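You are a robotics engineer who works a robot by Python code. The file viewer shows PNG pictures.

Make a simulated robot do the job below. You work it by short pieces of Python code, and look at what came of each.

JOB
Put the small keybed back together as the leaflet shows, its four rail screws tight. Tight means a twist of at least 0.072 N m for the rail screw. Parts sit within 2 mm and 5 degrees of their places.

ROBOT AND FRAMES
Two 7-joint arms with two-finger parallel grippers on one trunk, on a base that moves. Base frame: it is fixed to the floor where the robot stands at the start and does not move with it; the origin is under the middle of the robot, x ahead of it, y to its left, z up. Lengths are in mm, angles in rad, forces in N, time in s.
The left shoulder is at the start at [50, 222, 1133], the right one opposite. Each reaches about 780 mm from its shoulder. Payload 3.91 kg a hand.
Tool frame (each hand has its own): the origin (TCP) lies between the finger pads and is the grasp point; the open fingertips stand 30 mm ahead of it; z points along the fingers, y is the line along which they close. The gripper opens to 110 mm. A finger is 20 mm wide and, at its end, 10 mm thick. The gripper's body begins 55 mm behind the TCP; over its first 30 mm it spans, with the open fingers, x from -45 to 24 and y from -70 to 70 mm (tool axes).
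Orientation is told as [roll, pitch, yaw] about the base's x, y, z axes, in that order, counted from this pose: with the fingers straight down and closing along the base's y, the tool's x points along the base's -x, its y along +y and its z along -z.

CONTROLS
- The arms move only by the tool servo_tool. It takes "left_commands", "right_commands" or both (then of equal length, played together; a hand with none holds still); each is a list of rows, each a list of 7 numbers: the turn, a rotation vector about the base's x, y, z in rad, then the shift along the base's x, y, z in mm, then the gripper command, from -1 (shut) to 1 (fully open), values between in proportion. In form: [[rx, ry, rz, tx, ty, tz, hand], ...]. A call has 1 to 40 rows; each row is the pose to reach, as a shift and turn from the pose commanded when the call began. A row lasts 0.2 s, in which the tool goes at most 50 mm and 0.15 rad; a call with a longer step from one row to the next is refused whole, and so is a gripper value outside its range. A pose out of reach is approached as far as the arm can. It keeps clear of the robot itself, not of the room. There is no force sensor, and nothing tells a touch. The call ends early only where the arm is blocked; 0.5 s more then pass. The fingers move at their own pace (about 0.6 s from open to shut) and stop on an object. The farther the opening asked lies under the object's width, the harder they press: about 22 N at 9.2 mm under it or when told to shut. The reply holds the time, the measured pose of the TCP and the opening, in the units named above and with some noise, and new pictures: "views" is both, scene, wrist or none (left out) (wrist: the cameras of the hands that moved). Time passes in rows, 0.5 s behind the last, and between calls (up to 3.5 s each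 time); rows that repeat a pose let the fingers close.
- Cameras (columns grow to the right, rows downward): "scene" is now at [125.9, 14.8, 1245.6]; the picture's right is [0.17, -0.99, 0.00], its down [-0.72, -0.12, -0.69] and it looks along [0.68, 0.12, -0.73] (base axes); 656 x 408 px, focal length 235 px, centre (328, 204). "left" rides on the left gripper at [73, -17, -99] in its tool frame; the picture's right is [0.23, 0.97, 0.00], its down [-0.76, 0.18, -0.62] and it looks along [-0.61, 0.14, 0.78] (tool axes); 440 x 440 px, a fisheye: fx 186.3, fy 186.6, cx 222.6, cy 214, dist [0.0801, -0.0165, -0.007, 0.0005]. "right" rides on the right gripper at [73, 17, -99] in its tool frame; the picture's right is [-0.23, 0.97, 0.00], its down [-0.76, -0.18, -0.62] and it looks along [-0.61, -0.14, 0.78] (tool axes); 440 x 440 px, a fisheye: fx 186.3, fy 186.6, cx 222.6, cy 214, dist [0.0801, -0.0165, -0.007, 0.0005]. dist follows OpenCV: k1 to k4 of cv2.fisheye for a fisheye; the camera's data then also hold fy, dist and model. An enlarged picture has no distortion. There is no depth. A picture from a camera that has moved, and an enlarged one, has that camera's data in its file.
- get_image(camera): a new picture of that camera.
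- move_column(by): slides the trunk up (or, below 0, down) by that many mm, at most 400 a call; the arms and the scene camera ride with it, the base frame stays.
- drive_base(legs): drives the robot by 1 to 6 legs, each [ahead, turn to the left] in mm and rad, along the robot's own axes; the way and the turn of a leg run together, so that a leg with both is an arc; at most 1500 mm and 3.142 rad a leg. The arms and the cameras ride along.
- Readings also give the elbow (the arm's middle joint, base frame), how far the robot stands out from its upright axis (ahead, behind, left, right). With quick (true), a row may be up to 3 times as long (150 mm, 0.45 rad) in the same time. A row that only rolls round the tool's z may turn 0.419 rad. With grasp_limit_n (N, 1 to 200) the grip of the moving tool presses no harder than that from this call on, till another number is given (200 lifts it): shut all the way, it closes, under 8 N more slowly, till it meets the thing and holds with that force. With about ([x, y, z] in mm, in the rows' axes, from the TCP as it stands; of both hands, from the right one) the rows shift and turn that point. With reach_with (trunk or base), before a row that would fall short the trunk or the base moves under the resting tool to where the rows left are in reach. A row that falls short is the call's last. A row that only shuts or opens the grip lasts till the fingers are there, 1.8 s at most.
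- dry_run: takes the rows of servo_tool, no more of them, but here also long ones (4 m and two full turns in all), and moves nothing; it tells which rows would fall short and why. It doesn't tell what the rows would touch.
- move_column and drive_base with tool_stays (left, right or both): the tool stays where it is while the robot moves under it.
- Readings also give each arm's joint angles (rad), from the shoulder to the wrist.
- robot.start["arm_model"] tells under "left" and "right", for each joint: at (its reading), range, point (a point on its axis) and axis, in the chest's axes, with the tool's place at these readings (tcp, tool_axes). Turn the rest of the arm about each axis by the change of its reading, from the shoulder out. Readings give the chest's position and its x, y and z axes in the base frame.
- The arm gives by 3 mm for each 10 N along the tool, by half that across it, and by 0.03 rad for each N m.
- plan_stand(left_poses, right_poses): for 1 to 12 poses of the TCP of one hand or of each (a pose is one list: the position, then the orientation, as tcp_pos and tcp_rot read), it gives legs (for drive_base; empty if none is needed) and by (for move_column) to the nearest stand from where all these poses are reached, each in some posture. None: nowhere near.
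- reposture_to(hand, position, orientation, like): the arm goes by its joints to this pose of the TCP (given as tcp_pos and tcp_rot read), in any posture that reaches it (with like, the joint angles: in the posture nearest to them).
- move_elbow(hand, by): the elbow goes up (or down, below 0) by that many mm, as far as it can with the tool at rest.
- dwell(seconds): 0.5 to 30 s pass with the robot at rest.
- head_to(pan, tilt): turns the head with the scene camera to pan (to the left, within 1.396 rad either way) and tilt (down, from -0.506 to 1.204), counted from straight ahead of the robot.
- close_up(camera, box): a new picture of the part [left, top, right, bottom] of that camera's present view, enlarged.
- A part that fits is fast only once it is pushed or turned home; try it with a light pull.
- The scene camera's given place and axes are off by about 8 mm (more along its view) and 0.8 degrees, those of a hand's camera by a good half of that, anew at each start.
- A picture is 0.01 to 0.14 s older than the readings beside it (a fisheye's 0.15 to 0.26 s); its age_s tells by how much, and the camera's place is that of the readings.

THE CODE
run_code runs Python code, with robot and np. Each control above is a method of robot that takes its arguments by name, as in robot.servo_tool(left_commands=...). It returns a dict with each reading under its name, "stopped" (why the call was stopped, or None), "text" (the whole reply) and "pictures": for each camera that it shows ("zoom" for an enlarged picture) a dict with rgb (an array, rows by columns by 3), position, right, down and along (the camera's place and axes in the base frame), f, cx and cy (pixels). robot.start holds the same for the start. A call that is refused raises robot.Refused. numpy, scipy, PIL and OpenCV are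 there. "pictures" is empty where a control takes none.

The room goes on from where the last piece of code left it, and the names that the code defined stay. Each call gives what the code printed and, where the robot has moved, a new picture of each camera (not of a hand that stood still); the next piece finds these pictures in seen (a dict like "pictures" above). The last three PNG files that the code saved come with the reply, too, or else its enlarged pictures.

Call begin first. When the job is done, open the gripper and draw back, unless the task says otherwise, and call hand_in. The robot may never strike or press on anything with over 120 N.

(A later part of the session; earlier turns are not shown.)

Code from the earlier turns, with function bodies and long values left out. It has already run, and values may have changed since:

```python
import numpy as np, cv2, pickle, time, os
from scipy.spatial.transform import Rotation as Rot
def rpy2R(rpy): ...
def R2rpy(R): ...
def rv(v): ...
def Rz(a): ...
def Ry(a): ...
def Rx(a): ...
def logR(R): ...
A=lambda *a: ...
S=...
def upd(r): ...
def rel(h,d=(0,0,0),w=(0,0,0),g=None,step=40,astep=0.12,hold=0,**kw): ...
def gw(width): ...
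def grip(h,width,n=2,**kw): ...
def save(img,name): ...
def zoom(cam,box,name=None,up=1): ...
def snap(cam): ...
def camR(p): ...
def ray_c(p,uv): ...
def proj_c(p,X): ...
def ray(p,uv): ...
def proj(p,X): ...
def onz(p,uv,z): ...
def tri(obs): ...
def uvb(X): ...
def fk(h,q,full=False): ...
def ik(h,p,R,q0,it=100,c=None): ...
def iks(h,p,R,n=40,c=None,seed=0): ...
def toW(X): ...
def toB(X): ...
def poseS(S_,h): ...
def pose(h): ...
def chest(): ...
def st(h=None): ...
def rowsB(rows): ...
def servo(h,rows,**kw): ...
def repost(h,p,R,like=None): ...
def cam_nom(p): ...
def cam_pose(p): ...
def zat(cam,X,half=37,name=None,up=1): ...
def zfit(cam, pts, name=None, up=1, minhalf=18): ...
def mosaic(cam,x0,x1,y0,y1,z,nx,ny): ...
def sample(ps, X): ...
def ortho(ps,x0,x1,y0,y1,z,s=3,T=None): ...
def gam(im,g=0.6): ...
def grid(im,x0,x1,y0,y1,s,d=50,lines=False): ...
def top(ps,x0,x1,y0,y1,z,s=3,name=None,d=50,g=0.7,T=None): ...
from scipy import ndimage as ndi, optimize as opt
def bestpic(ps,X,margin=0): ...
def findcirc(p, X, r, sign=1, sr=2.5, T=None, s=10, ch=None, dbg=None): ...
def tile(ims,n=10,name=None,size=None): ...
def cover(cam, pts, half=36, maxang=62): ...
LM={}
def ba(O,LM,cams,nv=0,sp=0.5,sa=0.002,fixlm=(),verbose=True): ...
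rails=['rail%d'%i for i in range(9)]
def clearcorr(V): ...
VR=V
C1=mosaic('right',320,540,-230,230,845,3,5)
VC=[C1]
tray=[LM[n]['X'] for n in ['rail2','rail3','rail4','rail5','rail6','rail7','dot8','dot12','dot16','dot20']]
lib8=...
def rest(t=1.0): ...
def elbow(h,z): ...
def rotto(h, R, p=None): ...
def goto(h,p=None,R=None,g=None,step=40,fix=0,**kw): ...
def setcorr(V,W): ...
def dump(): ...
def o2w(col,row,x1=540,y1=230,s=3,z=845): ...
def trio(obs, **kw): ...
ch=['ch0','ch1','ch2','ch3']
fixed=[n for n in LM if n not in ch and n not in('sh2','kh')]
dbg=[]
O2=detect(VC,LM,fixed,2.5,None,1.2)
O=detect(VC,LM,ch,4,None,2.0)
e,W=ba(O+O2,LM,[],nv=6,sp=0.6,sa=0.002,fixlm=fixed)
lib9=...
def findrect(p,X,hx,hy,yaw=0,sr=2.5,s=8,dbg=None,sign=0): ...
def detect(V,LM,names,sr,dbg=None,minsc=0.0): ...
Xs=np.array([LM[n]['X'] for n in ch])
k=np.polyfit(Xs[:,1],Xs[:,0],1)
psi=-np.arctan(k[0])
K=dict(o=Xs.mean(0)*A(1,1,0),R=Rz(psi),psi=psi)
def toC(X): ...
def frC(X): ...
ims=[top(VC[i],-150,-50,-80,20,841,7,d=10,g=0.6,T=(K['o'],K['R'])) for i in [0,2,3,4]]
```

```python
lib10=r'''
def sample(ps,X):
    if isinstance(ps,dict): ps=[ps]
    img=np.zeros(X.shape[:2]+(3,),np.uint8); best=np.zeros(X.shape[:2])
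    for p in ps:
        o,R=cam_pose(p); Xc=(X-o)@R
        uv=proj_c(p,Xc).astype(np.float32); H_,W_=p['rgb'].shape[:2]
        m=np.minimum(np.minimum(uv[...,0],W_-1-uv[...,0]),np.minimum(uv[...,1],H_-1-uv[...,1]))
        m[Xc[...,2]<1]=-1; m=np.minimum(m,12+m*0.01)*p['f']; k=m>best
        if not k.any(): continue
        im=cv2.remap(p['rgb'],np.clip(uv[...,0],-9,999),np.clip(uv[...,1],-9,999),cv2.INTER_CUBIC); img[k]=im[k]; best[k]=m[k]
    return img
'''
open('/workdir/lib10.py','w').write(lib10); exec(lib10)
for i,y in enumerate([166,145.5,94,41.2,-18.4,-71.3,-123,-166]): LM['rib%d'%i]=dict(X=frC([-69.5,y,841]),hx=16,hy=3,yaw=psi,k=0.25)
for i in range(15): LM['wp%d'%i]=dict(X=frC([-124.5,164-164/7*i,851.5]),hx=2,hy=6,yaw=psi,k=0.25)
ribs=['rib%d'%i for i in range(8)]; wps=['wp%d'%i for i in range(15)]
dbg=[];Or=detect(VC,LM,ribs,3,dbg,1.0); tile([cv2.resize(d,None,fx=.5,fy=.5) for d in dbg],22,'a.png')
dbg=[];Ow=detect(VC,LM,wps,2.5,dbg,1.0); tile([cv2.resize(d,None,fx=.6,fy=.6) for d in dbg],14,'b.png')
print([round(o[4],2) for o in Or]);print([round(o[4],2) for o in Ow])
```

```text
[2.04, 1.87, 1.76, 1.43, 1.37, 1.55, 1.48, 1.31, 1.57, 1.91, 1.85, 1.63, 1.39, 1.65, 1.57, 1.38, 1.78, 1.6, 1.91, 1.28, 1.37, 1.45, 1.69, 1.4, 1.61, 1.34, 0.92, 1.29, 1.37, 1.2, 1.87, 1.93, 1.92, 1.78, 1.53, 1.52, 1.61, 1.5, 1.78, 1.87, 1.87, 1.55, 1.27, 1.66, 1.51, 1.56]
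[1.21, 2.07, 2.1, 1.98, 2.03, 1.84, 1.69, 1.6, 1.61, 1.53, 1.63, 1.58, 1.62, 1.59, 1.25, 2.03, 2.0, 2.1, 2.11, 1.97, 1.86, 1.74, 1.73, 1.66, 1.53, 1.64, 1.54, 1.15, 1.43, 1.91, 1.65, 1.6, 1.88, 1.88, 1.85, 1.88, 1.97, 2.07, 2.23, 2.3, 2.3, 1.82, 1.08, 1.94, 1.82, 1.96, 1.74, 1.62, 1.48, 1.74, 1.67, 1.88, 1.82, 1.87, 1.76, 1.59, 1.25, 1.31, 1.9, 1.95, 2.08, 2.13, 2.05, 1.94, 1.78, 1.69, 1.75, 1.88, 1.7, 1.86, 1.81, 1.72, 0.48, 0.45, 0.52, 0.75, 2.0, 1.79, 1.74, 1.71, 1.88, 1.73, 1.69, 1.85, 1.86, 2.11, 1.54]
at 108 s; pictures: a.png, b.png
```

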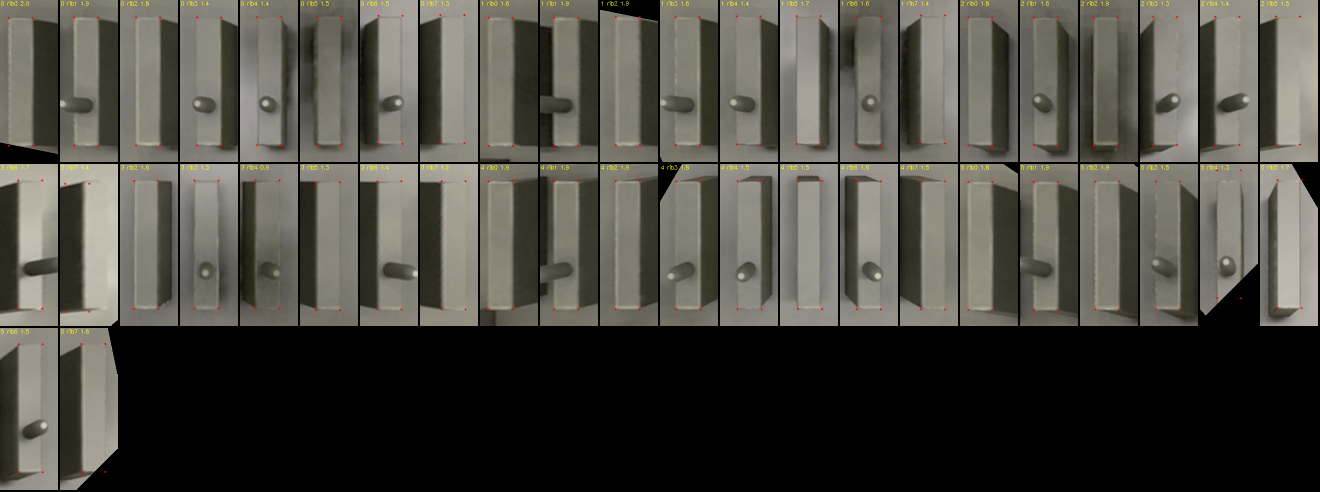

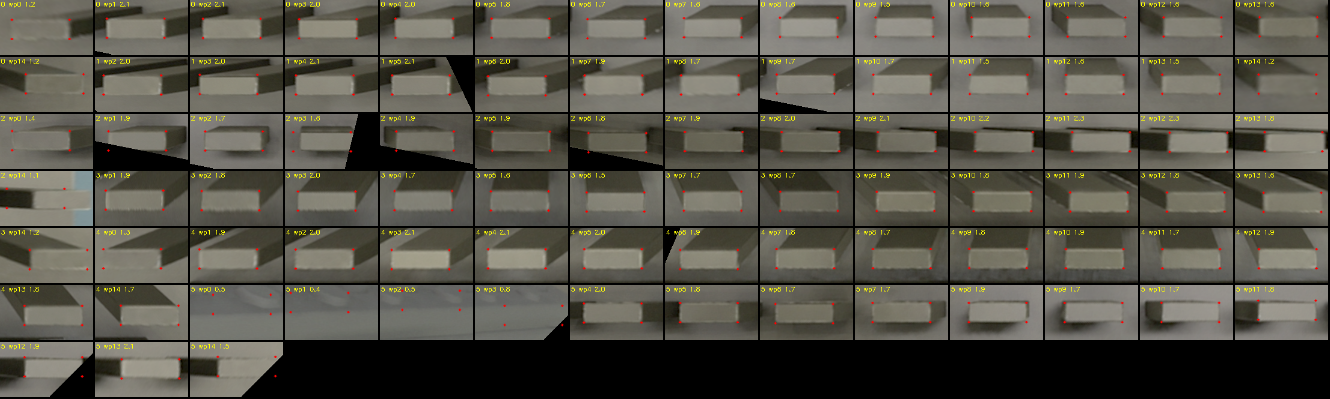

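```python
lib11=r'''
def inside(p,X,hx,hy,yaw=0):
    c=np.asarray(X)+np.array([[a*hx,b*hy,0] for a in(-1,1) for b in(-1,1)])@Rz(yaw).T
    o,R=cam_pose(p); Xc=(c-o)@R
    if Xc[:,2].min()<5: return False
    uv=proj_c(p,Xc); H_,W_=p['rgb'].shape[:2]
    return uv.min()>1 and uv[:,0].max()<W_-2 and uv[:,1].max()<H_-2
def detect(V,LM,names,sr,dbg=None,minsc=0.0):
    O=[]
    for vi,ps in enumerate(V):
        for n in names:
            l=LM[n]; hx,hy=(l['r'],l['r']) if 'r' in l else (l['hx'],l['hy'])
            c=[p for p in ps if inside(p,l['X'],hx+sr+.7,hy+sr+.7,l.get('yaw',0))]
            if not c: continue
            p=max(c,key=lambda p:p['f'])
            d=[] if dbg is not None else None
            if 'r' in l: Y,uv,sc=findcirc(p,l['X'],l['r'],l['sign'],sr,dbg=d,s=l.get('s',8))
            else: Y,uv,sc=findrect(p,l['X'],l['hx'],l['hy'],l['yaw'],sr,dbg=d,sign=l.get('sign',0))
            if sc>minsc*l.get('k',1):
                O.append((vi,n,p,uv,sc))
                if dbg is not None: cv2.putText(d[0],'%d %s %.1f'%(vi,n,sc),(1,10),0,0.35,(255,255,0),1); dbg.append(d[0])
    return O
'''
open('/workdir/lib11.py','w').write(lib11); exec(lib11)
for n in ribs+wps: LM[n]['k']=1.0
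for it in range(2):
    O=detect(VC,LM,ch,2,None,2.0)+detect(VC,LM,ribs+wps,2.5 if it==0 else 1.2,None,1.3)
    e,W=ba(O+O2,LM,[],nv=6,sp=1.0,sa=0.002,fixlm=fixed)
    Oo=[o for o,x in zip(O+O2,e) if x<0.4]; e,W=ba(Oo,LM,[],nv=6,sp=1.0,sa=0.002,fixlm=fixed); setcorr(VC,W)
print(W*A(1,1,1,1e3,1e3,1e3))
for n in ch+ribs+wps: print(n,toC(LM[n]['X']).round(2),sum(o[1]==n for o in Oo))
```

```text
n 195 median 0.067 p90 0.175 per view [0.08, 0.07, 0.06, 0.06, 0.07, 0.06]
n 189 median 0.061 p90 0.152 per view [0.06, 0.06, 0.06, 0.06, 0.07, 0.06]
n 194 median 0.072 p90 0.206 per view [0.08, 0.08, 0.06, 0.06, 0.09, 0.08]
n 187 median 0.064 p90 0.159 per view [0.06, 0.06, 0.06, 0.06, 0.08, 0.08]
[[ 0.613 -2.19  -0.659 -0.747 -1.819  0.837]
 [ 0.035 -0.801 -1.016 -1.11   0.208  1.17 ]
 [ 0.476 -3.116  1.155 -1.155  0.289  1.721]
 [-1.138 -1.59  -0.22  -0.852  1.615  0.932]
 [-0.228 -0.334  1.103 -0.423  2.45   2.241]
 [ 0.477 -1.894 -0.152  1.439  0.516  1.065]]
ch0 [ -0.46 136.4  853.99] 4
ch1 [ -0.43  41.12 854.11] 5
ch2 [ -0.31 -42.31 854.15] 5
ch3 [  -0.28 -137.48  854.44] 6
rib0 [-69.69 166.69 842.11] 5
rib1 [-69.67 144.85 842.17] 5
rib2 [-69.61  93.49 841.89] 6
rib3 [-69.56  40.75 842.01] 5
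rib4 [-69.47 -18.79 842.15] 5
rib5 [-69.39 -71.44 842.14] 4
rib6 [ -69.4  -122.93  842.36] 6
rib7 [ -69.32 -166.36  842.67] 4
wp0 [-124.21  163.19  853.8 ] 2
wp1 [-124.21  139.57  854.01] 4
wp2 [-124.23  116.4   853.84] 5
wp3 [-124.25   92.83  854.07] 5
wp4 [-124.2    69.48  853.95] 6
wp5 [-124.17   46.1   853.92] 6
wp6 [-124.35   22.75  854.07] 6
wp7 [-124.13   -0.7   854.  ] 6
wp8 [-124.13  -24.18  853.96] 6
wp9 [-124.08  -47.46  854.03] 6
wp10 [-124.06  -70.9   854.13] 6
wp11 [-124.    -94.31  854.2 ] 6
wp12 [-124.08 -117.77  854.18] 6
wp13 [-124.   -141.06  854.29] 6
wp14 [-124.81 -165.38  852.28] 1
at 108 s; pictures: none, as the robot has not moved
```

```python
VA=VR+VC
OR=detect(VR,LM,fixed,1.2,None,1.2)
OA=OR+[(o[0]+len(VR),)+o[1:] for o in Oo]
e,W=ba(OA,LM,['right'],nv=len(VA),sp=0.6,sa=0.0015); OA=[o for o,x in zip(OA,e) if x<0.35]
e,W=ba(OA,LM,['right'],nv=len(VA),sp=0.6,sa=0.0015); setcorr(VA,W); print(W*A(1,1,1,1e3,1e3,1e3))
print('dots',np.linalg.norm(LM['dot0']['X']-LM['dot24']['X'])/2,'posts',np.linalg.norm(LM['wp1']['X']-LM['wp13']['X'])/12*7,'rail',np.linalg.norm(LM['rail1']['X']-LM['rail7']['X']),'holes',np.linalg.norm(LM['ch0']['X']-LM['ch3']['X']))
for n in ch+ribs+['wp1','wp7','wp13']: print(n,toC(LM[n]['X']).round(2))
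for n in ['rail0','rail4','rail8','bh0','bh3','dot0','dot24']: print(n,LM[n]['X'].round(2))
```

```text
n 466 median 0.046 p90 0.141 per view [0.06, 0.03, 0.04, 0.03, 0.05, 0.03, 0.04, 0.06, 0.05, 0.05, 0.04, 0.06, 0.06, 0.07, 0.06]
right [-2.04  2.44 -0.89] [-7.84 -1.44  2.37] mrad
n 462 median 0.045 p90 0.136 per view [0.06, 0.03, 0.04, 0.03, 0.04, 0.03, 0.04, 0.05, 0.04, 0.06, 0.05, 0.06, 0.06, 0.07, 0.06]
right [-2.03  2.41 -0.89] [-7.9  -1.44  2.35] mrad
[[ 0.134  0.368 -0.469  0.022 -0.315  0.237]
 [-0.293 -0.822 -0.042 -0.924  2.111  1.347]
 [-0.489  0.224  0.452  0.13  -0.631 -1.523]
 [ 0.463 -0.488  0.793  0.208 -2.271  0.675]
 [ 0.184 -0.286  0.163 -0.238  1.389 -0.519]
 [ 0.517 -0.254 -0.274 -0.695 -1.161 -1.09 ]
 [-0.269  0.246  0.415  0.648  0.814 -0.577]
 [-0.144  0.955 -0.634 -0.881  0.41  -0.283]
 [ 0.11   0.246 -0.436  0.558 -0.289 -0.211]
 [ 0.509 -0.556 -0.32  -0.551 -1.553 -0.267]
 [-0.029  0.437 -1.083 -0.706  0.272  0.029]
 [ 0.406 -0.552  1.095 -0.781  0.014  0.591]
 [-0.758  0.017 -0.227  0.501  0.884 -0.138]
 [-0.298  0.53   1.127  0.115  0.939  1.229]
 [-0.082 -0.05  -0.218  0.994 -0.051 -0.156]]
dots 164.99314722559362 posts 164.7273536164235 rail 275.8883581365274 holes 275.59085906859156
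ch0 [  0.1  138.92 853.47]
ch1 [  0.07  43.05 853.53]
ch2 [  0.14 -40.9  853.53]
ch3 [   0.11 -136.68  853.76]
rib0 [-69.54 169.43 841.49]
rib1 [-69.53 147.46 841.54]
rib2 [-69.5   95.79 841.22]
rib3 [-69.48  42.74 841.3 ]
rib4 [-69.44 -17.18 841.4 ]
rib5 [-69.39 -70.17 841.35]
rib6 [ -69.43 -121.99  841.53]
rib7 [ -69.38 -165.71  841.81]
wp1 [-124.42  142.17  853.41]
wp7 [-124.43    1.06  853.28]
wp13 [-124.41 -140.22  853.46]
rail0 [ 668.   -335.88  841.27]
rail4 [ 502.95 -334.71  841.16]
rail8 [ 338.31 -333.61  841.25]
bh0 [ 627.53 -301.43  834.83]
bh3 [ 357.5  -299.57  834.81]
dot0 [ 664.56 -310.1   834.81]
dot24 [ 334.58 -307.83  834.87]
at 108 s; pictures: none, as the robot has not moved
```

```python
Xs=np.array([LM[n]['X'] for n in ch]); P_=np.array([LM[n]['X'] for n in wps[1:14]]); psi=-(np.arctan(np.polyfit(Xs[:,1],Xs[:,0],1)[0])+np.arctan(np.polyfit(P_[:,1],P_[:,0],1)[0]))/2
K=dict(o=Xs.mean(0)*A(1,1,0),R=Rz(psi),psi=psi); print(K); TC=(K['o'],K['R'])
for n in ['wp0','wp14']: LM[n]['X']=frC([-124.52,164.73*(1 if n=='wp0' else -1),853.35])
for n in ribs+wps: LM[n]['yaw']=psi
dump()
ims=[top(VC[i],-190,30,130,240,853.5,4,d=10,g=0.6,T=TC) for i in [2,4,5]]
tile(ims,3,'a.png');
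ims=[top(VC[i],-190,30,-220,-110,853.5,4,d=10,g=0.6,T=TC) for i in [0,1,4]]
tile(ims,3,'b.png');
for i in range(6): print(i,toC(cam_pose(VC[i][0])[0]).round(1))
```

```text
{'o': array([506.293, -27.028,   0.   ]), 'R': array([[ 0.999,  0.036,  0.   ],
       [-0.036,  0.999, -0.   ],
       [-0.   ,  0.   ,  1.   ]]), 'psi': np.float64(-0.035620113423605874)}
0 [ -91.9  -51.  1119.7]
1 [ -91.9 -110.9 1052.6]
2 [-112.4   98.6 1051.8]
3 [ -51.7   37.3 1052.2]
4 [ -30.6  -68.2 1060.8]
5 [-118.8  -34.2 1054.6]
at 108 s; pictures: a.png, b.png
```

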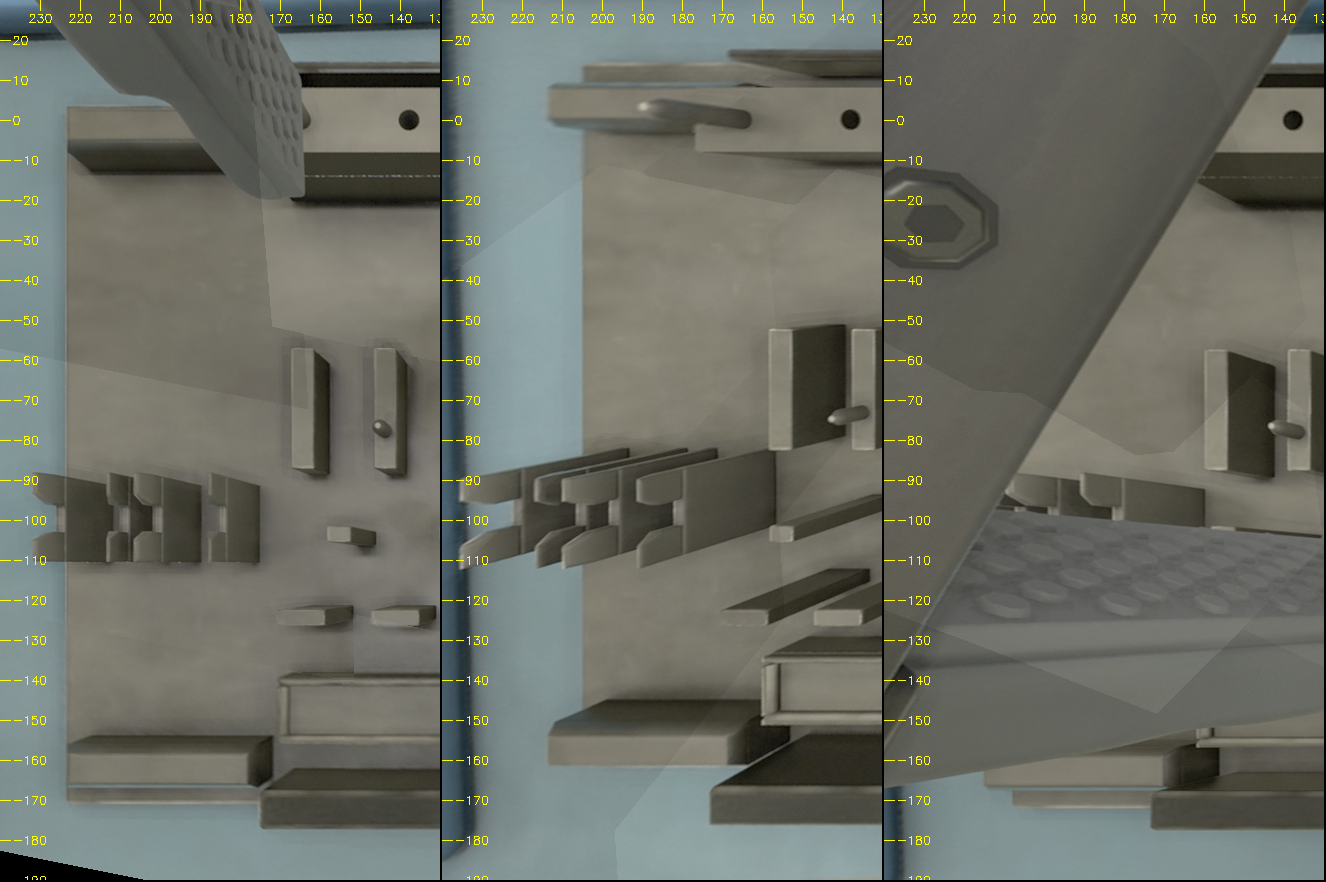

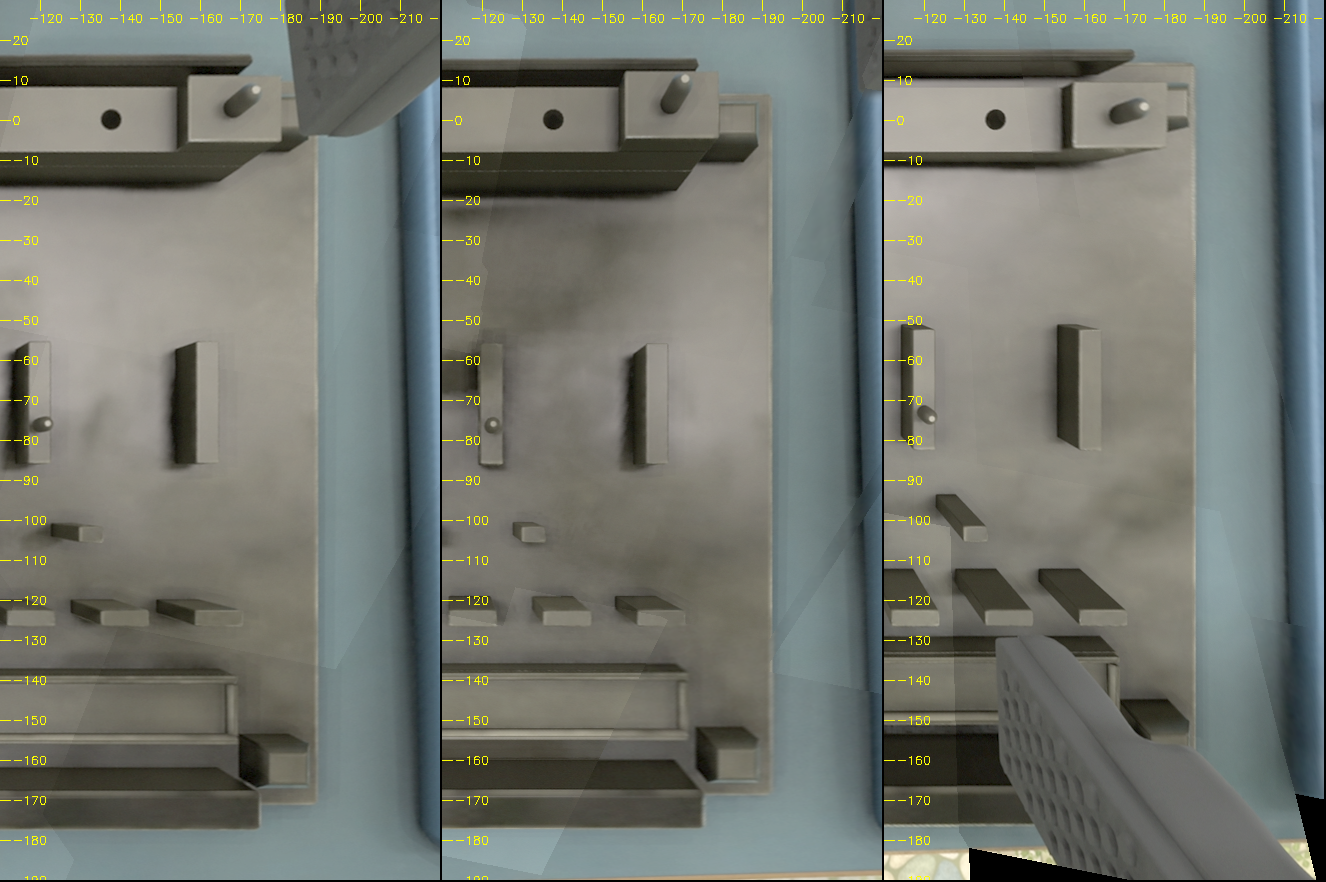

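```python
ims=[top(VC[i],-180,-130,150,190,839.8,8,d=5,g=0.6,T=TC) for i in [2,4]]+[top(VC[i],-180,-130,-190,-150,839.8,8,d=5,g=0.6,T=TC) for i in [0,1]]
tile(ims,4,'a.png');
ims=[top(VR[i],470,530,-390,-250,835,4.5,d=10,g=0.8) for i in [1,2,3,5,7,8]]
tile(ims,2,'b.png');
for i in [1,2,3,5,7,8]: print(i,cam_pose(VR[i][0])[0].round(1))
```

```text
1 [ 404.4 -295.6 1082.1]
2 [ 496.2 -227.1 1081.9]
3 [ 493.7 -290.7 1071.7]
5 [ 437.1 -358.4 1102.3]
7 [ 430.6 -307.1 1031.7]
8 [ 381.1 -237.3 1022.3]
at 108 s; pictures: a.png, b.png
```

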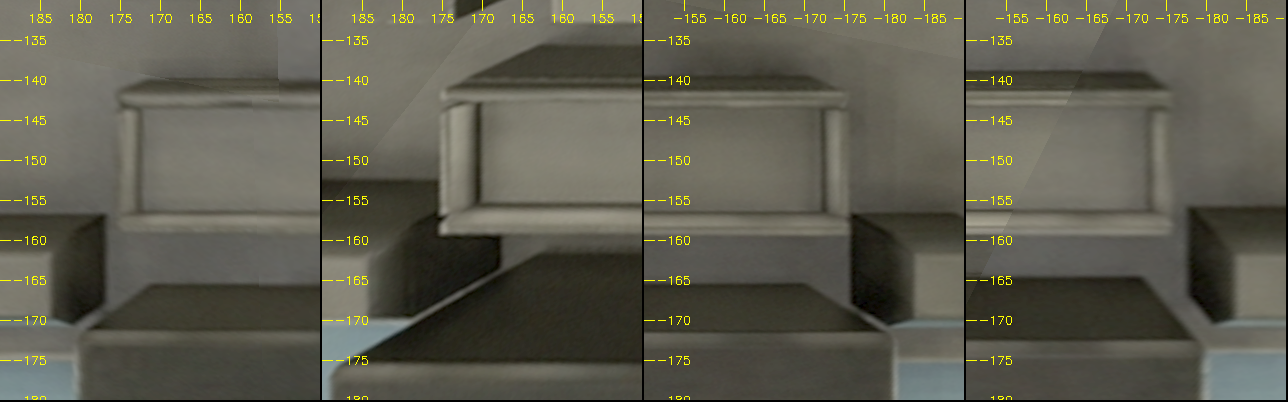

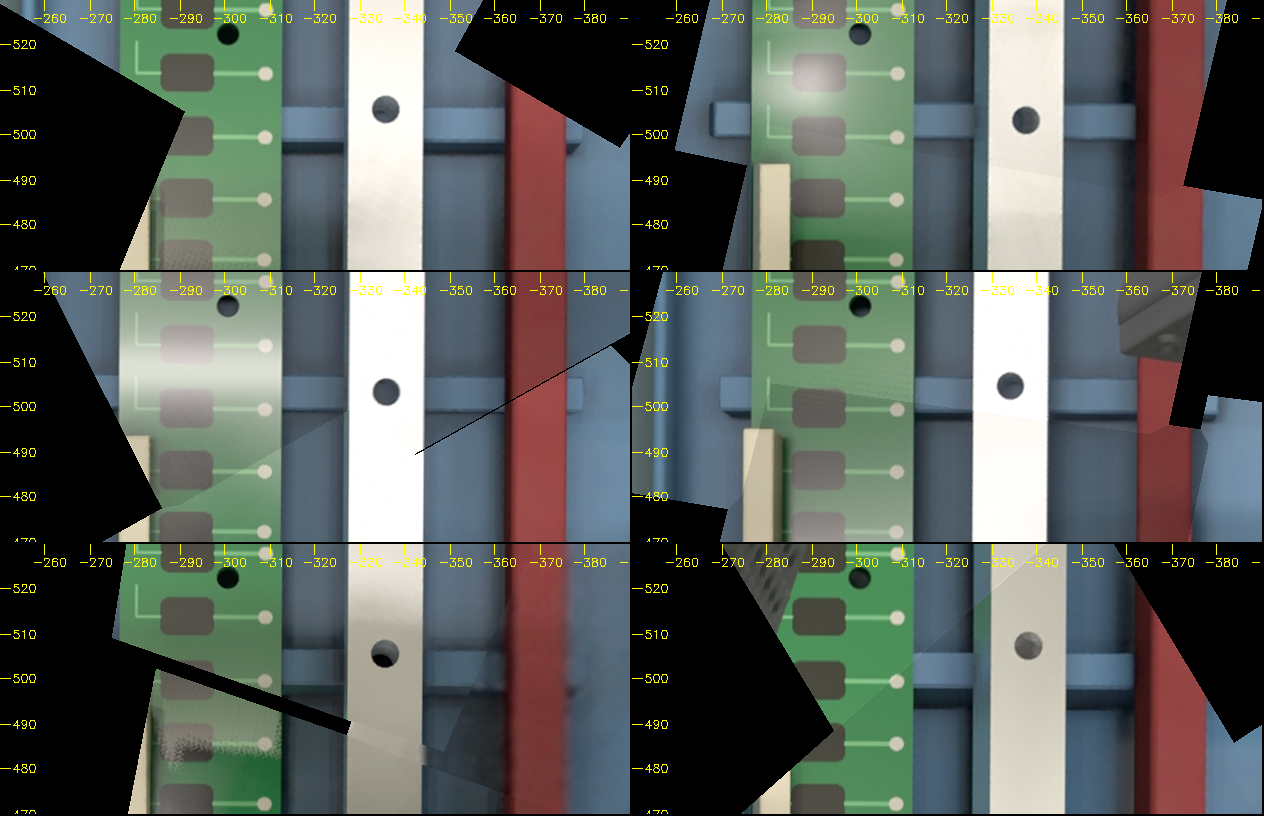

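```python
goto('right',[380,-380,1040],rpy2R([0,0,-0.8]))
CH=ch+ribs+wps; chp=[LM[n]['X'] for n in CH]
VL=[]
for p_,rpy in [([470,60,980],[0,0,0]),([460,-50,950],[0,0,0.3]),([440,40,950],[0,0,1.57]),([420,80,950],[0,0,2.5]),([400,20,960],[0,0,3.3]),([440,60,970],[0,0.4,1.57]),([430,100,970],[0,0.4,0.3]),([490,130,950],[0,-0.25,0.1])]:
    goto('left',p_,rpy2R(rpy)); rest(1.0); st('left')
    VL.append(cover('left',chp,half=45))
O=detect(VL,LM,ch,9,None,1.8); e,W=ba(O,LM,['left'],nv=len(VL),sp=0.6,sa=0.0015,fixlm=CH); setcorr(VL,W)
for sr in [3,1.2]:
    O=detect(VL,LM,ch,sr,None,2.0)+detect(VL,LM,ribs+wps,sr,None,1.3); e,W=ba(O,LM,['left'],nv=len(VL),sp=0.6,sa=0.0015,fixlm=CH); setcorr(VL,W)
print(W*A(1,1,1,1e3,1e3,1e3)); OL=O
save(np.zeros((8,8,3)),'a.png')
```

```text
left [470.3  60.4 979.1] [-0.006 -0.002 -0.   ] w 110.0 q [ 1.68  0.39 -1.7   1.54 -1.46  1.48 -2.  ] elb [ 332.  312. 1189.]
left [459.  -50.8 950.1] [ 0.008 -0.001  0.293] w 110.0 q [ 1.62  0.04 -1.71  1.29 -1.48  1.46 -1.61] elb [ 349.  211. 1174.]
left [440.4  40.4 951. ] [-0.005 -0.002  1.574] w 110.0 q [ 1.67  0.35 -1.77  1.63 -1.49  1.4  -0.3 ] elb [ 336.  303. 1182.]
left [420.7  80.8 949.2] [0.004 0.003 2.497] w 110.0 q [ 1.69  0.5  -1.79  1.8  -1.51  1.39  0.64] elb [ 318.  345. 1188.]
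left [398.5  18.7 959.9] [-0.001  0.001 -2.976] w 110.0 q [ 1.73  0.32 -1.78  1.76 -1.45  1.39  1.58] elb [ 336.  296. 1202.]
left [441.2  60.5 969.2] [-0.003  0.397  1.569] w 110.0 q [ 1.56  0.65 -1.62  1.77 -1.41  1.16 -0.49] elb [ 300.  387. 1163.]
left [429.7  99.4 970.2] [-0.001  0.402  0.297] w 110.0 q [ 1.51  0.5  -1.55  1.47 -1.24  1.68 -1.86] elb [ 322.  346. 1153.]
left [490.8 130.4 951.3] [ 0.    -0.253  0.1  ] w 110.0 q [ 1.56  0.62 -1.66  1.75 -1.84  1.4  -1.87] elb [ 307.  376. 1164.]
n 22 median 0.03 p90 0.065 per view [0.05, 0.02, 0.05, 0.04, 0.03, 0.05, 0.03, 0.03]
left [ 0.24 -3.06  6.49] [10.35 -1.89 -8.69] mrad
n 152 median 0.076 p90 0.16 per view [0.08, 0.07, 0.09, 0.08, 0.08, 0.09, 0.05, 0.09]
left [ 0.29 -3.17  6.64] [10.15 -2.45 -8.71] mrad
n 151 median 0.075 p90 0.157 per view [0.08, 0.07, 0.09, 0.07, 0.08, 0.09, 0.05, 0.07]
left [ 0.31 -3.16  6.65] [10.23 -2.51 -8.77] mrad
[[ 0.52   0.645  0.297 -1.13  -1.948  0.031]
 [-1.226  1.122 -0.051  0.05   0.242 -0.035]
 [ 0.338 -0.398  0.664 -1.041  0.031  0.358]
 [ 0.373 -0.003  0.568 -2.226  0.613  1.015]
 [-0.027 -0.434  0.095  0.088 -0.592  0.122]
 [ 0.5   -0.647 -1.37  -1.609 -0.43  -0.753]
 [ 1.073 -0.056 -0.009  0.815 -2.604 -0.498]
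 [ 0.431 -0.81  -0.731 -1.173 -0.116 -0.49 ]]
at 134 s; pictures: scene, right, left, a.png
```

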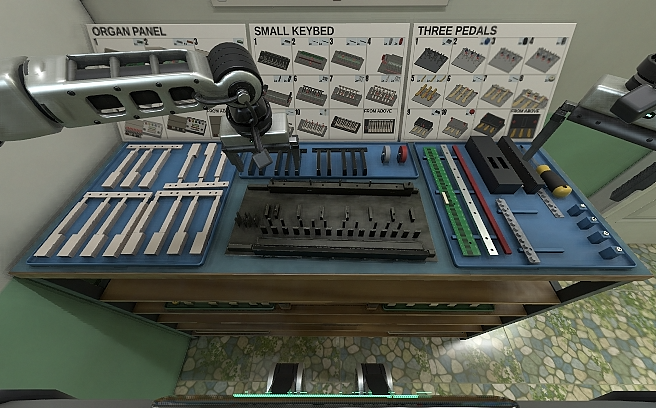

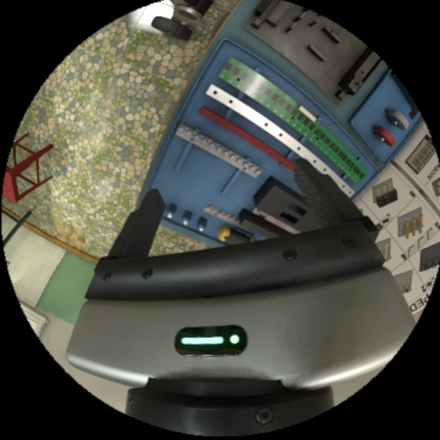

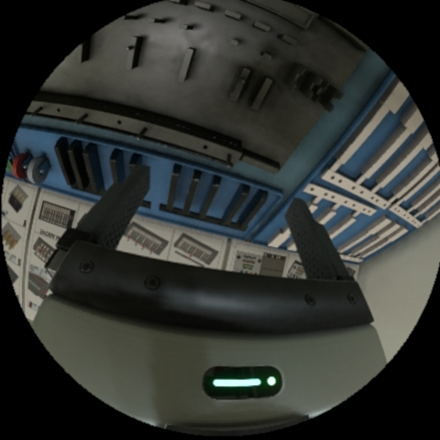

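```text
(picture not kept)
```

```python
lib12=r'''
def handeye(Vs,h):
    t=[];r_=[]
    for ps in Vs:
        o,R=cam_pose(ps[0]); P,Rt=poseS(ps[0]['S'],h); t.append(Rt.T@(o-P)); r_.append(Rt.T@R)
    print(h,np.mean(t,0),np.std(t,0))
    return np.mean(t,0),Rot.from_matrix(np.array(r_)).mean().as_matrix()
def tool_from(p):
    o,R=cam_pose(p); t,Rc=HE[p['cam']]; Rt=R@Rc.T; return o-Rt@t,Rt
def fuse(ps):
    # start value for the camera's pose: mean of the camera's own data and the TCP reading
    if isinstance(ps,dict): ps=[ps]
    p=ps[0]; p.pop('corr',None); h=p['cam']
    if h=='scene': return
    o,R=cam_pose(p); P,Rt=poseS(p['S'],h); o2=P+Rt@HE[h][0]; R2=Rt@HE[h][1]
    for q in ps: q['corr']=np.r_[(o2-o)/2,logR(R2@R.T)/2]
def locate(ps,names,srs=(2.2,1.0),minsc=1.3,dbg=None,verbose=True,sp=0.5,sa=0.0012):
    fuse(ps); c0=ps[0].get('corr',np.zeros(6)).copy()
    for q in ps: q.pop('corr',None)
    o0,Rn=cam_pose(ps[0])
    for q in ps: q['corr']=c0
    x=c0.copy(); e=np.zeros(0); O=[]
    for sr in srs:
        O=detect([ps],LM,names,sr,dbg if sr==srs[-1] else None,minsc)
        if not O: break
        X=np.array([LM[o[1]]['X'] for o in O]); dc=np.array([ray_c(o[2],o[3]) for o in O])@Rn.T
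        def er(x):
            d=dc@rv(x[3:]).T; e=X-o0-x[:3]; return e-d*(e*d).sum(1)[:,None]
        for loss in('soft_l1','cauchy'):
            x=opt.least_squares(lambda x:np.r_[er(x).ravel()/0.1,(x-c0)/A(sp,sp,sp,sa,sa,sa)*0.7],x,loss=loss,f_scale=2,x_scale=A(1,1,1,.003,.003,.003)).x
        for q in ps: q['corr']=x
        e=np.linalg.norm(er(x),axis=1)
    if verbose: print('locate',ps[0]['cam'],'n',len(e),'good',int((e<0.3).sum()),'med',np.median(e).round(2) if len(e) else None,'d',((x-c0)*A(1,1,1,1e3,1e3,1e3)).round(1))
    return O,e
'''
open('/workdir/lib12.py','w').write(lib12); exec(lib12)
HE={'right':handeye(VA,'right'),'left':handeye(VL,'left')}
goto('left',[560,130,990],rpy2R([0,0.1,0])); rest(); st('left')
ML=mosaic('left',520,700,-220,220,840,2,5); fuse(ML); top(ML,520,700,-220,220,840,3,'a.png',g=0.6)
goto('left',[500,380,1030],rpy2R([0,0.2,0.2])); rest(); st('left')
ML2=mosaic('left',300,700,220,620,840,4,4); fuse(ML2); top(ML2,300,700,220,620,840,2.5,'b.png',g=1)
goto('left',[380,330,1050],rpy2R([0,0,0.8])); rest()
VS=[cover('scene',chp+[LM[n]['X'] for n in fixed],half=37)]
O=detect(VS,LM,ch+rails,12,None,1.5); print(len(O)); e,W=ba(O,LM,['scene'],fixlm=CH+fixed)
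O=detect(VS,LM,CH+fixed,2,None,1.1); e,W=ba(O,LM,['scene'],fixlm=CH+fixed)
```

```text
right [  72.253   15.171 -101.784] [0.799 0.42  0.441]
left [ 71.438 -16.582 -92.278] [0.778 0.648 0.392]
left [560.6 130.9 990.2] [0.005 0.102 0.001] w 110.0 q [ 1.6   0.3  -1.59  0.97 -1.48  1.66 -2.47] elb [ 340.  291. 1174.]
left [ 499.5  379.  1029.6] [-0.001  0.197  0.2  ] w 110.0 q [ 1.72  0.89 -1.64  1.14 -1.42  1.83 -2.67] elb [ 250.  437. 1190.]
9
n 9 median 0.266 p90 0.507 per view [0.27]
scene [ -0.48   0.35 -10.81] [-6.65 -5.54  1.82] mrad
n 67 median 0.088 p90 0.328 per view [0.09]
scene [ -1.44  -0.08 -10.09] [-7.22 -3.8   1.85] mrad
at 142 s; pictures: scene, left, a.png, b.png
```

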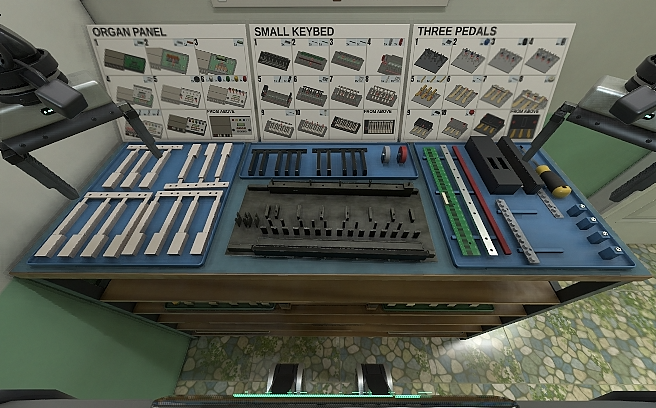

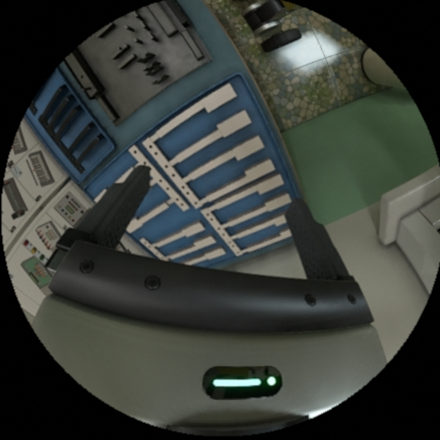

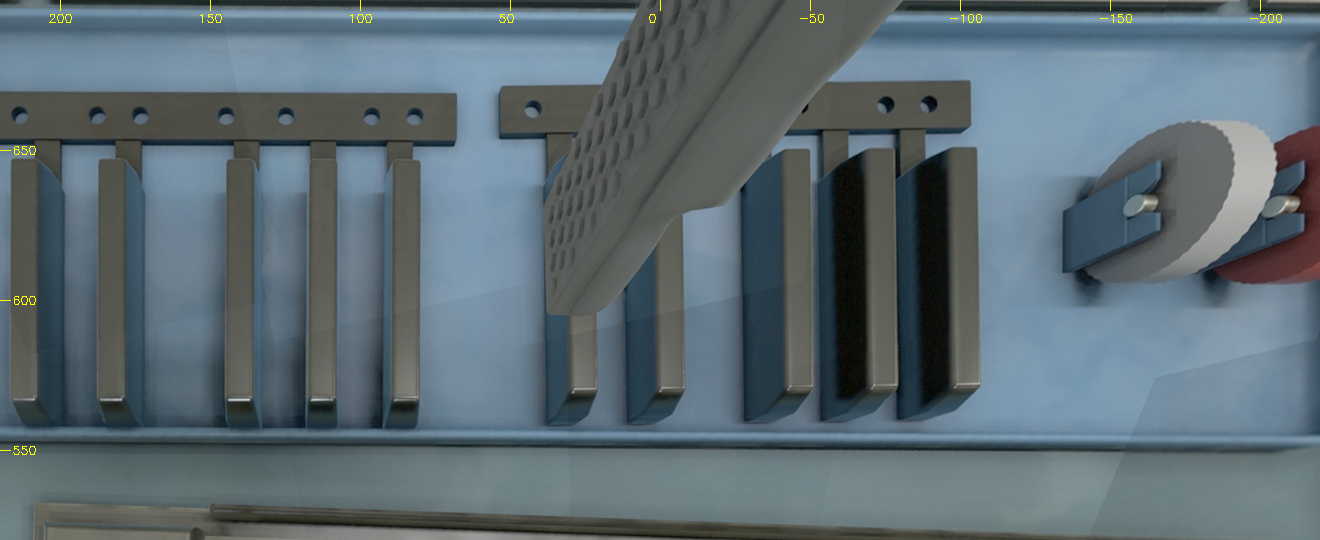

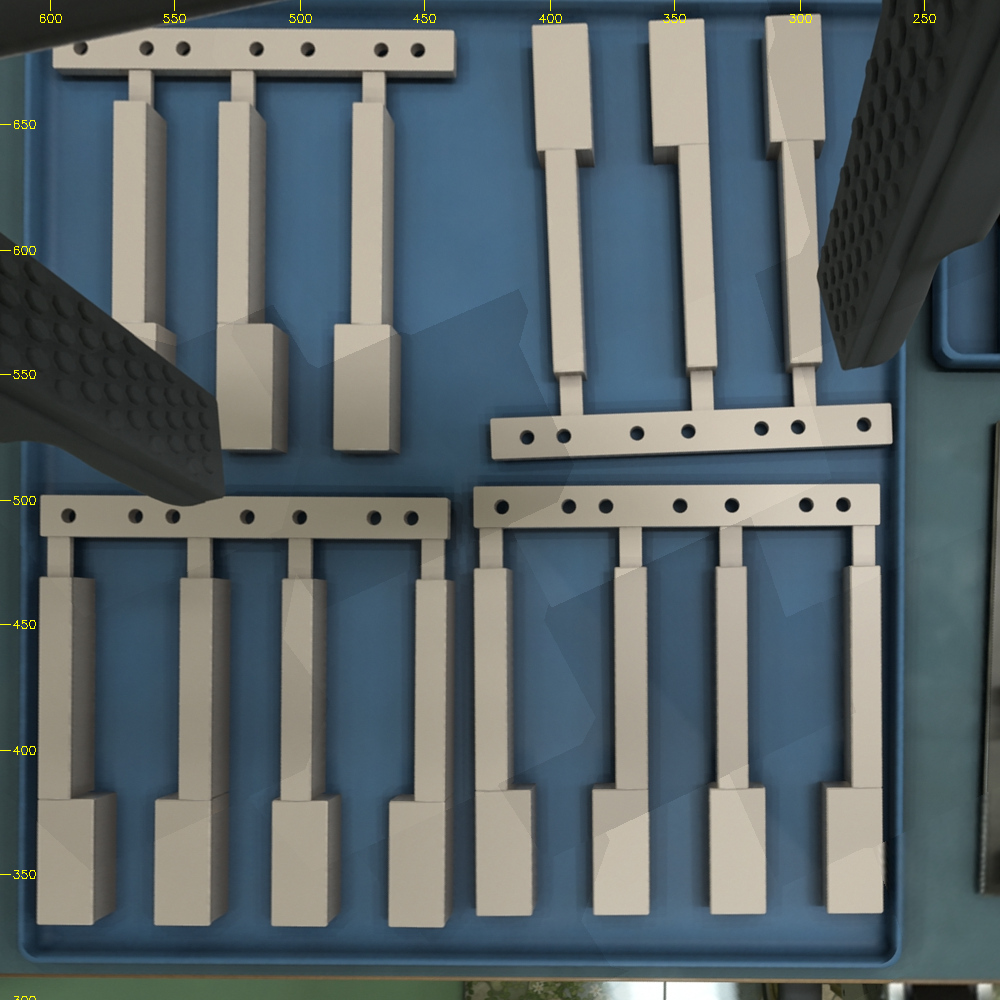

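```python
lib13=r'''
def plane(ps,O,U,Vv,u0,u1,v0,v1,s=6,name=None,d=10,g=0.6):
    # picture of the plane O+u*U+v*V; u to the right, v upward
    us=u0+(np.arange(int(round((u1-u0)*s)))+.5)/s; vs=v1-(np.arange(int(round((v1-v0)*s)))+.5)/s
    X=np.asarray(O,float)+us[None,:,None]*np.asarray(U,float)+vs[:,None,None]*np.asarray(Vv,float)
    im=gam(sample(ps,X),g).copy()
    if d:
        for v in np.arange(np.ceil(v0/d)*d,v1,d):
            r=int(round((v1-v)*s-.5)); cv2.line(im,(0,r),(8,r),(255,255,0),1); cv2.putText(im,'%g'%v,(10,r+4),0,0.38,(255,255,0),1)
        for u in np.arange(np.ceil(u0/d)*d,u1,d):
            c=int(round((u-u0)*s-.5)); cv2.line(im,(c,0),(c,8),(255,255,0),1); cv2.putText(im,'%g'%u,(c-10,20),0,0.38,(255,255,0),1)
    if name: save(im,name)
    return im
def nofuse_tool(p):
    return tool_from(p)
def blank(): save(np.zeros((4,4,3)),'a.png')
'''
open('/workdir/lib13.py','w').write(lib13); exec(lib13)
goto('right',[400,-150,1000],rpy2R([0,0,0]),g=gw(24)); rest(); st('right')
P,Rt=pose('right')
pts_=[P+Rt@A(10,y,z) for y in(-35,35) for z in(-45,35)]
pr=zfit('right',pts_); Pc,Rc=tool_from(pr)
a=plane(pr,Pc+Rc@A(10,0,0),-Rc[:,1],-Rc[:,2],-40,40,-40,50,7)
psn=zfit('scene',pts_)
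b=plane(psn,P+Rt@A(10,0,0),-Rt[:,1],-Rt[:,2],-40,40,-40,50,7)
tile([a,b],2,'a.png'); save(pr['rgb'],'b.png')
```

```text
right [ 401.  -148.8  998.9] [-0.003 -0.003  0.008] w 23.9 q [ 1.4   0.73 -1.31  1.96 -1.63  1.76 -1.94] elb [ 281. -406. 1135.]
at 145 s; pictures: scene, right, a.png, b.png
```

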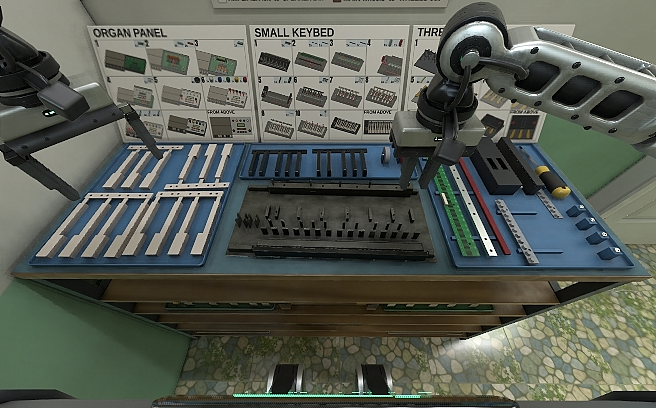

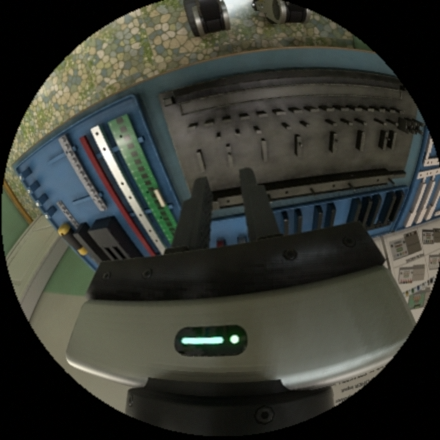

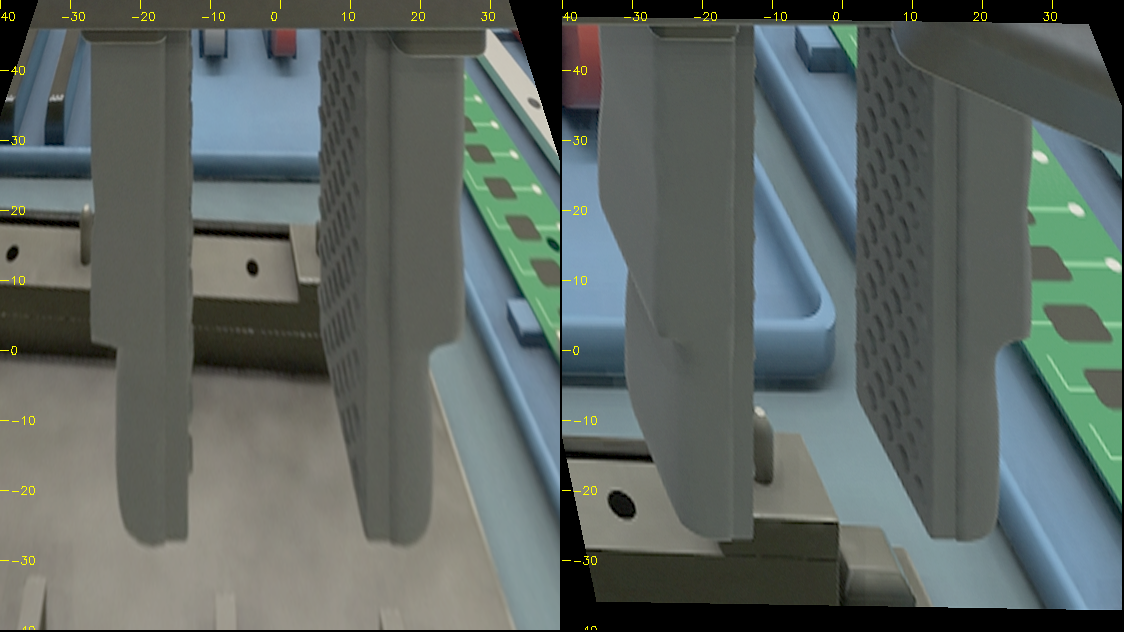

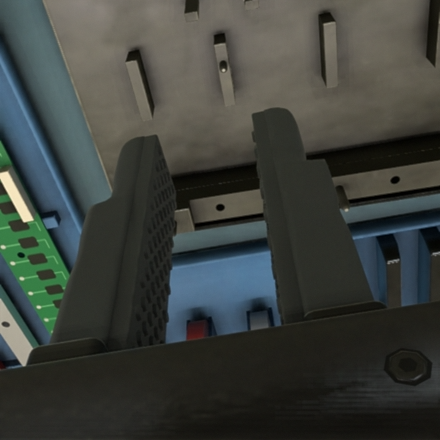

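```python
TRAY=[n for n in fixed]
def look(h,names,extra=(),half=45,verbose=True,dbg=None,minsc=1.3):
    ps=cover(h,[LM[n]['X'] for n in names]+[np.array(x,float) for x in extra],half=half)
    locate(ps,names,verbose=verbose,dbg=dbg,minsc=minsc); return ps
goto('right',[502,-369,920],rpy2R([0,0,-0.0]),g=gw(24)); rest(); st('right')
sub_=[n for n in TRAY if 380<LM[n]['X'][0]<600]
ps=look('right',sub_); P0,Rr0=tool_from(ps[0]); print(P0,R2rpy(Rr0))
acc=np.zeros(6)
for d,w in [([0.5,0,0],[0,0,0]),([0,0.5,0],[0,0,0]),([-1,-1,0],[0,0,0.004]),([0,0,-20],[0,0,0]),([0.5,0.5,0],[0,0,-0.004]),([0,0,20],[0,0,0])]:
    rel('right',d,w); rest(0.7); acc+=np.r_[d,w]
    ps=look('right',sub_,verbose=False); P,Rr=tool_from(ps[0]); Pm,Rm=pose('right')
    print('cmd',acc*A(1,1,1,1e3,1e3,1e3),'true',(P-P0).round(2),(logR(Rr@Rr0.T)*1e3).round(1),'read-true',(Pm-P).round(2),(logR(Rm@Rr.T)*1e3).round(1),chest()[0].round(1))
blank()
```

```text
right [ 501.3 -370.6  921.1] [ 0.001 -0.002 -0.001] w 23.9 q [ 1.28  0.97 -1.32  1.37 -1.73  1.54 -2.76] elb [ 225. -457. 1123.]
locate right n 19 good 19 med 0.04 d [-0.3  0.3  0.4  0.2 -1.4 -1. ]
[ 501.804 -369.967  921.851] [ 0.001 -0.003 -0.003]
cmd [0.5 0.  0.  0.  0.  0. ] true [1.05 0.14 0.05] [-1.5  0.6 -0.3] read-true [-1.48  0.47 -0.1 ] [1.7 0.9 2.2] [  -0.3   -0.7 1170.9]
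cmd [0.5 0.5 0.  0.  0.  0. ] true [ 1.    0.06 -0.02] [-1.5  0.8 -0.5] read-true [-1.55  0.47 -0.03] [1.7 0.7 2.4] [  -0.3   -0.7 1170.9]
cmd [-0.5 -0.5  0.   0.   0.   4. ] true [-0.05 -1.09 -0.13] [-0.5  0.5 -0.2] read-true [-0.32  0.37 -0.13] [0.7 1.  0.1] [  -0.3   -0.7 1170.9]
cmd [ -0.5  -0.5 -20.    0.    0.    4. ] true [  0.2   -0.79 -20.48] [0.3 0.5 0.1] read-true [ 0.27 -0.29  0.12] [-0.   0.9  1.8] [  -0.2   -0.8 1170.9]
cmd [  0.   0. -20.   0.   0.   0.] true [  0.2   -0.93 -20.36] [ 0.2  0.5 -0.1] read-true [ 0.25 -0.25  0.01] [0.1 1.  0. ] [  -0.3   -0.7 1170.9]
cmd [0. 0. 0. 0. 0. 0.] true [ 0.15 -1.08 -1.01] [ 0.8  1.1 -0.2] read-true [-0.19 -1.12  0.06] [-0.5  0.4  0.1] [  -0.3   -0.7 1170.9]
at 154 s; pictures: scene, right
```

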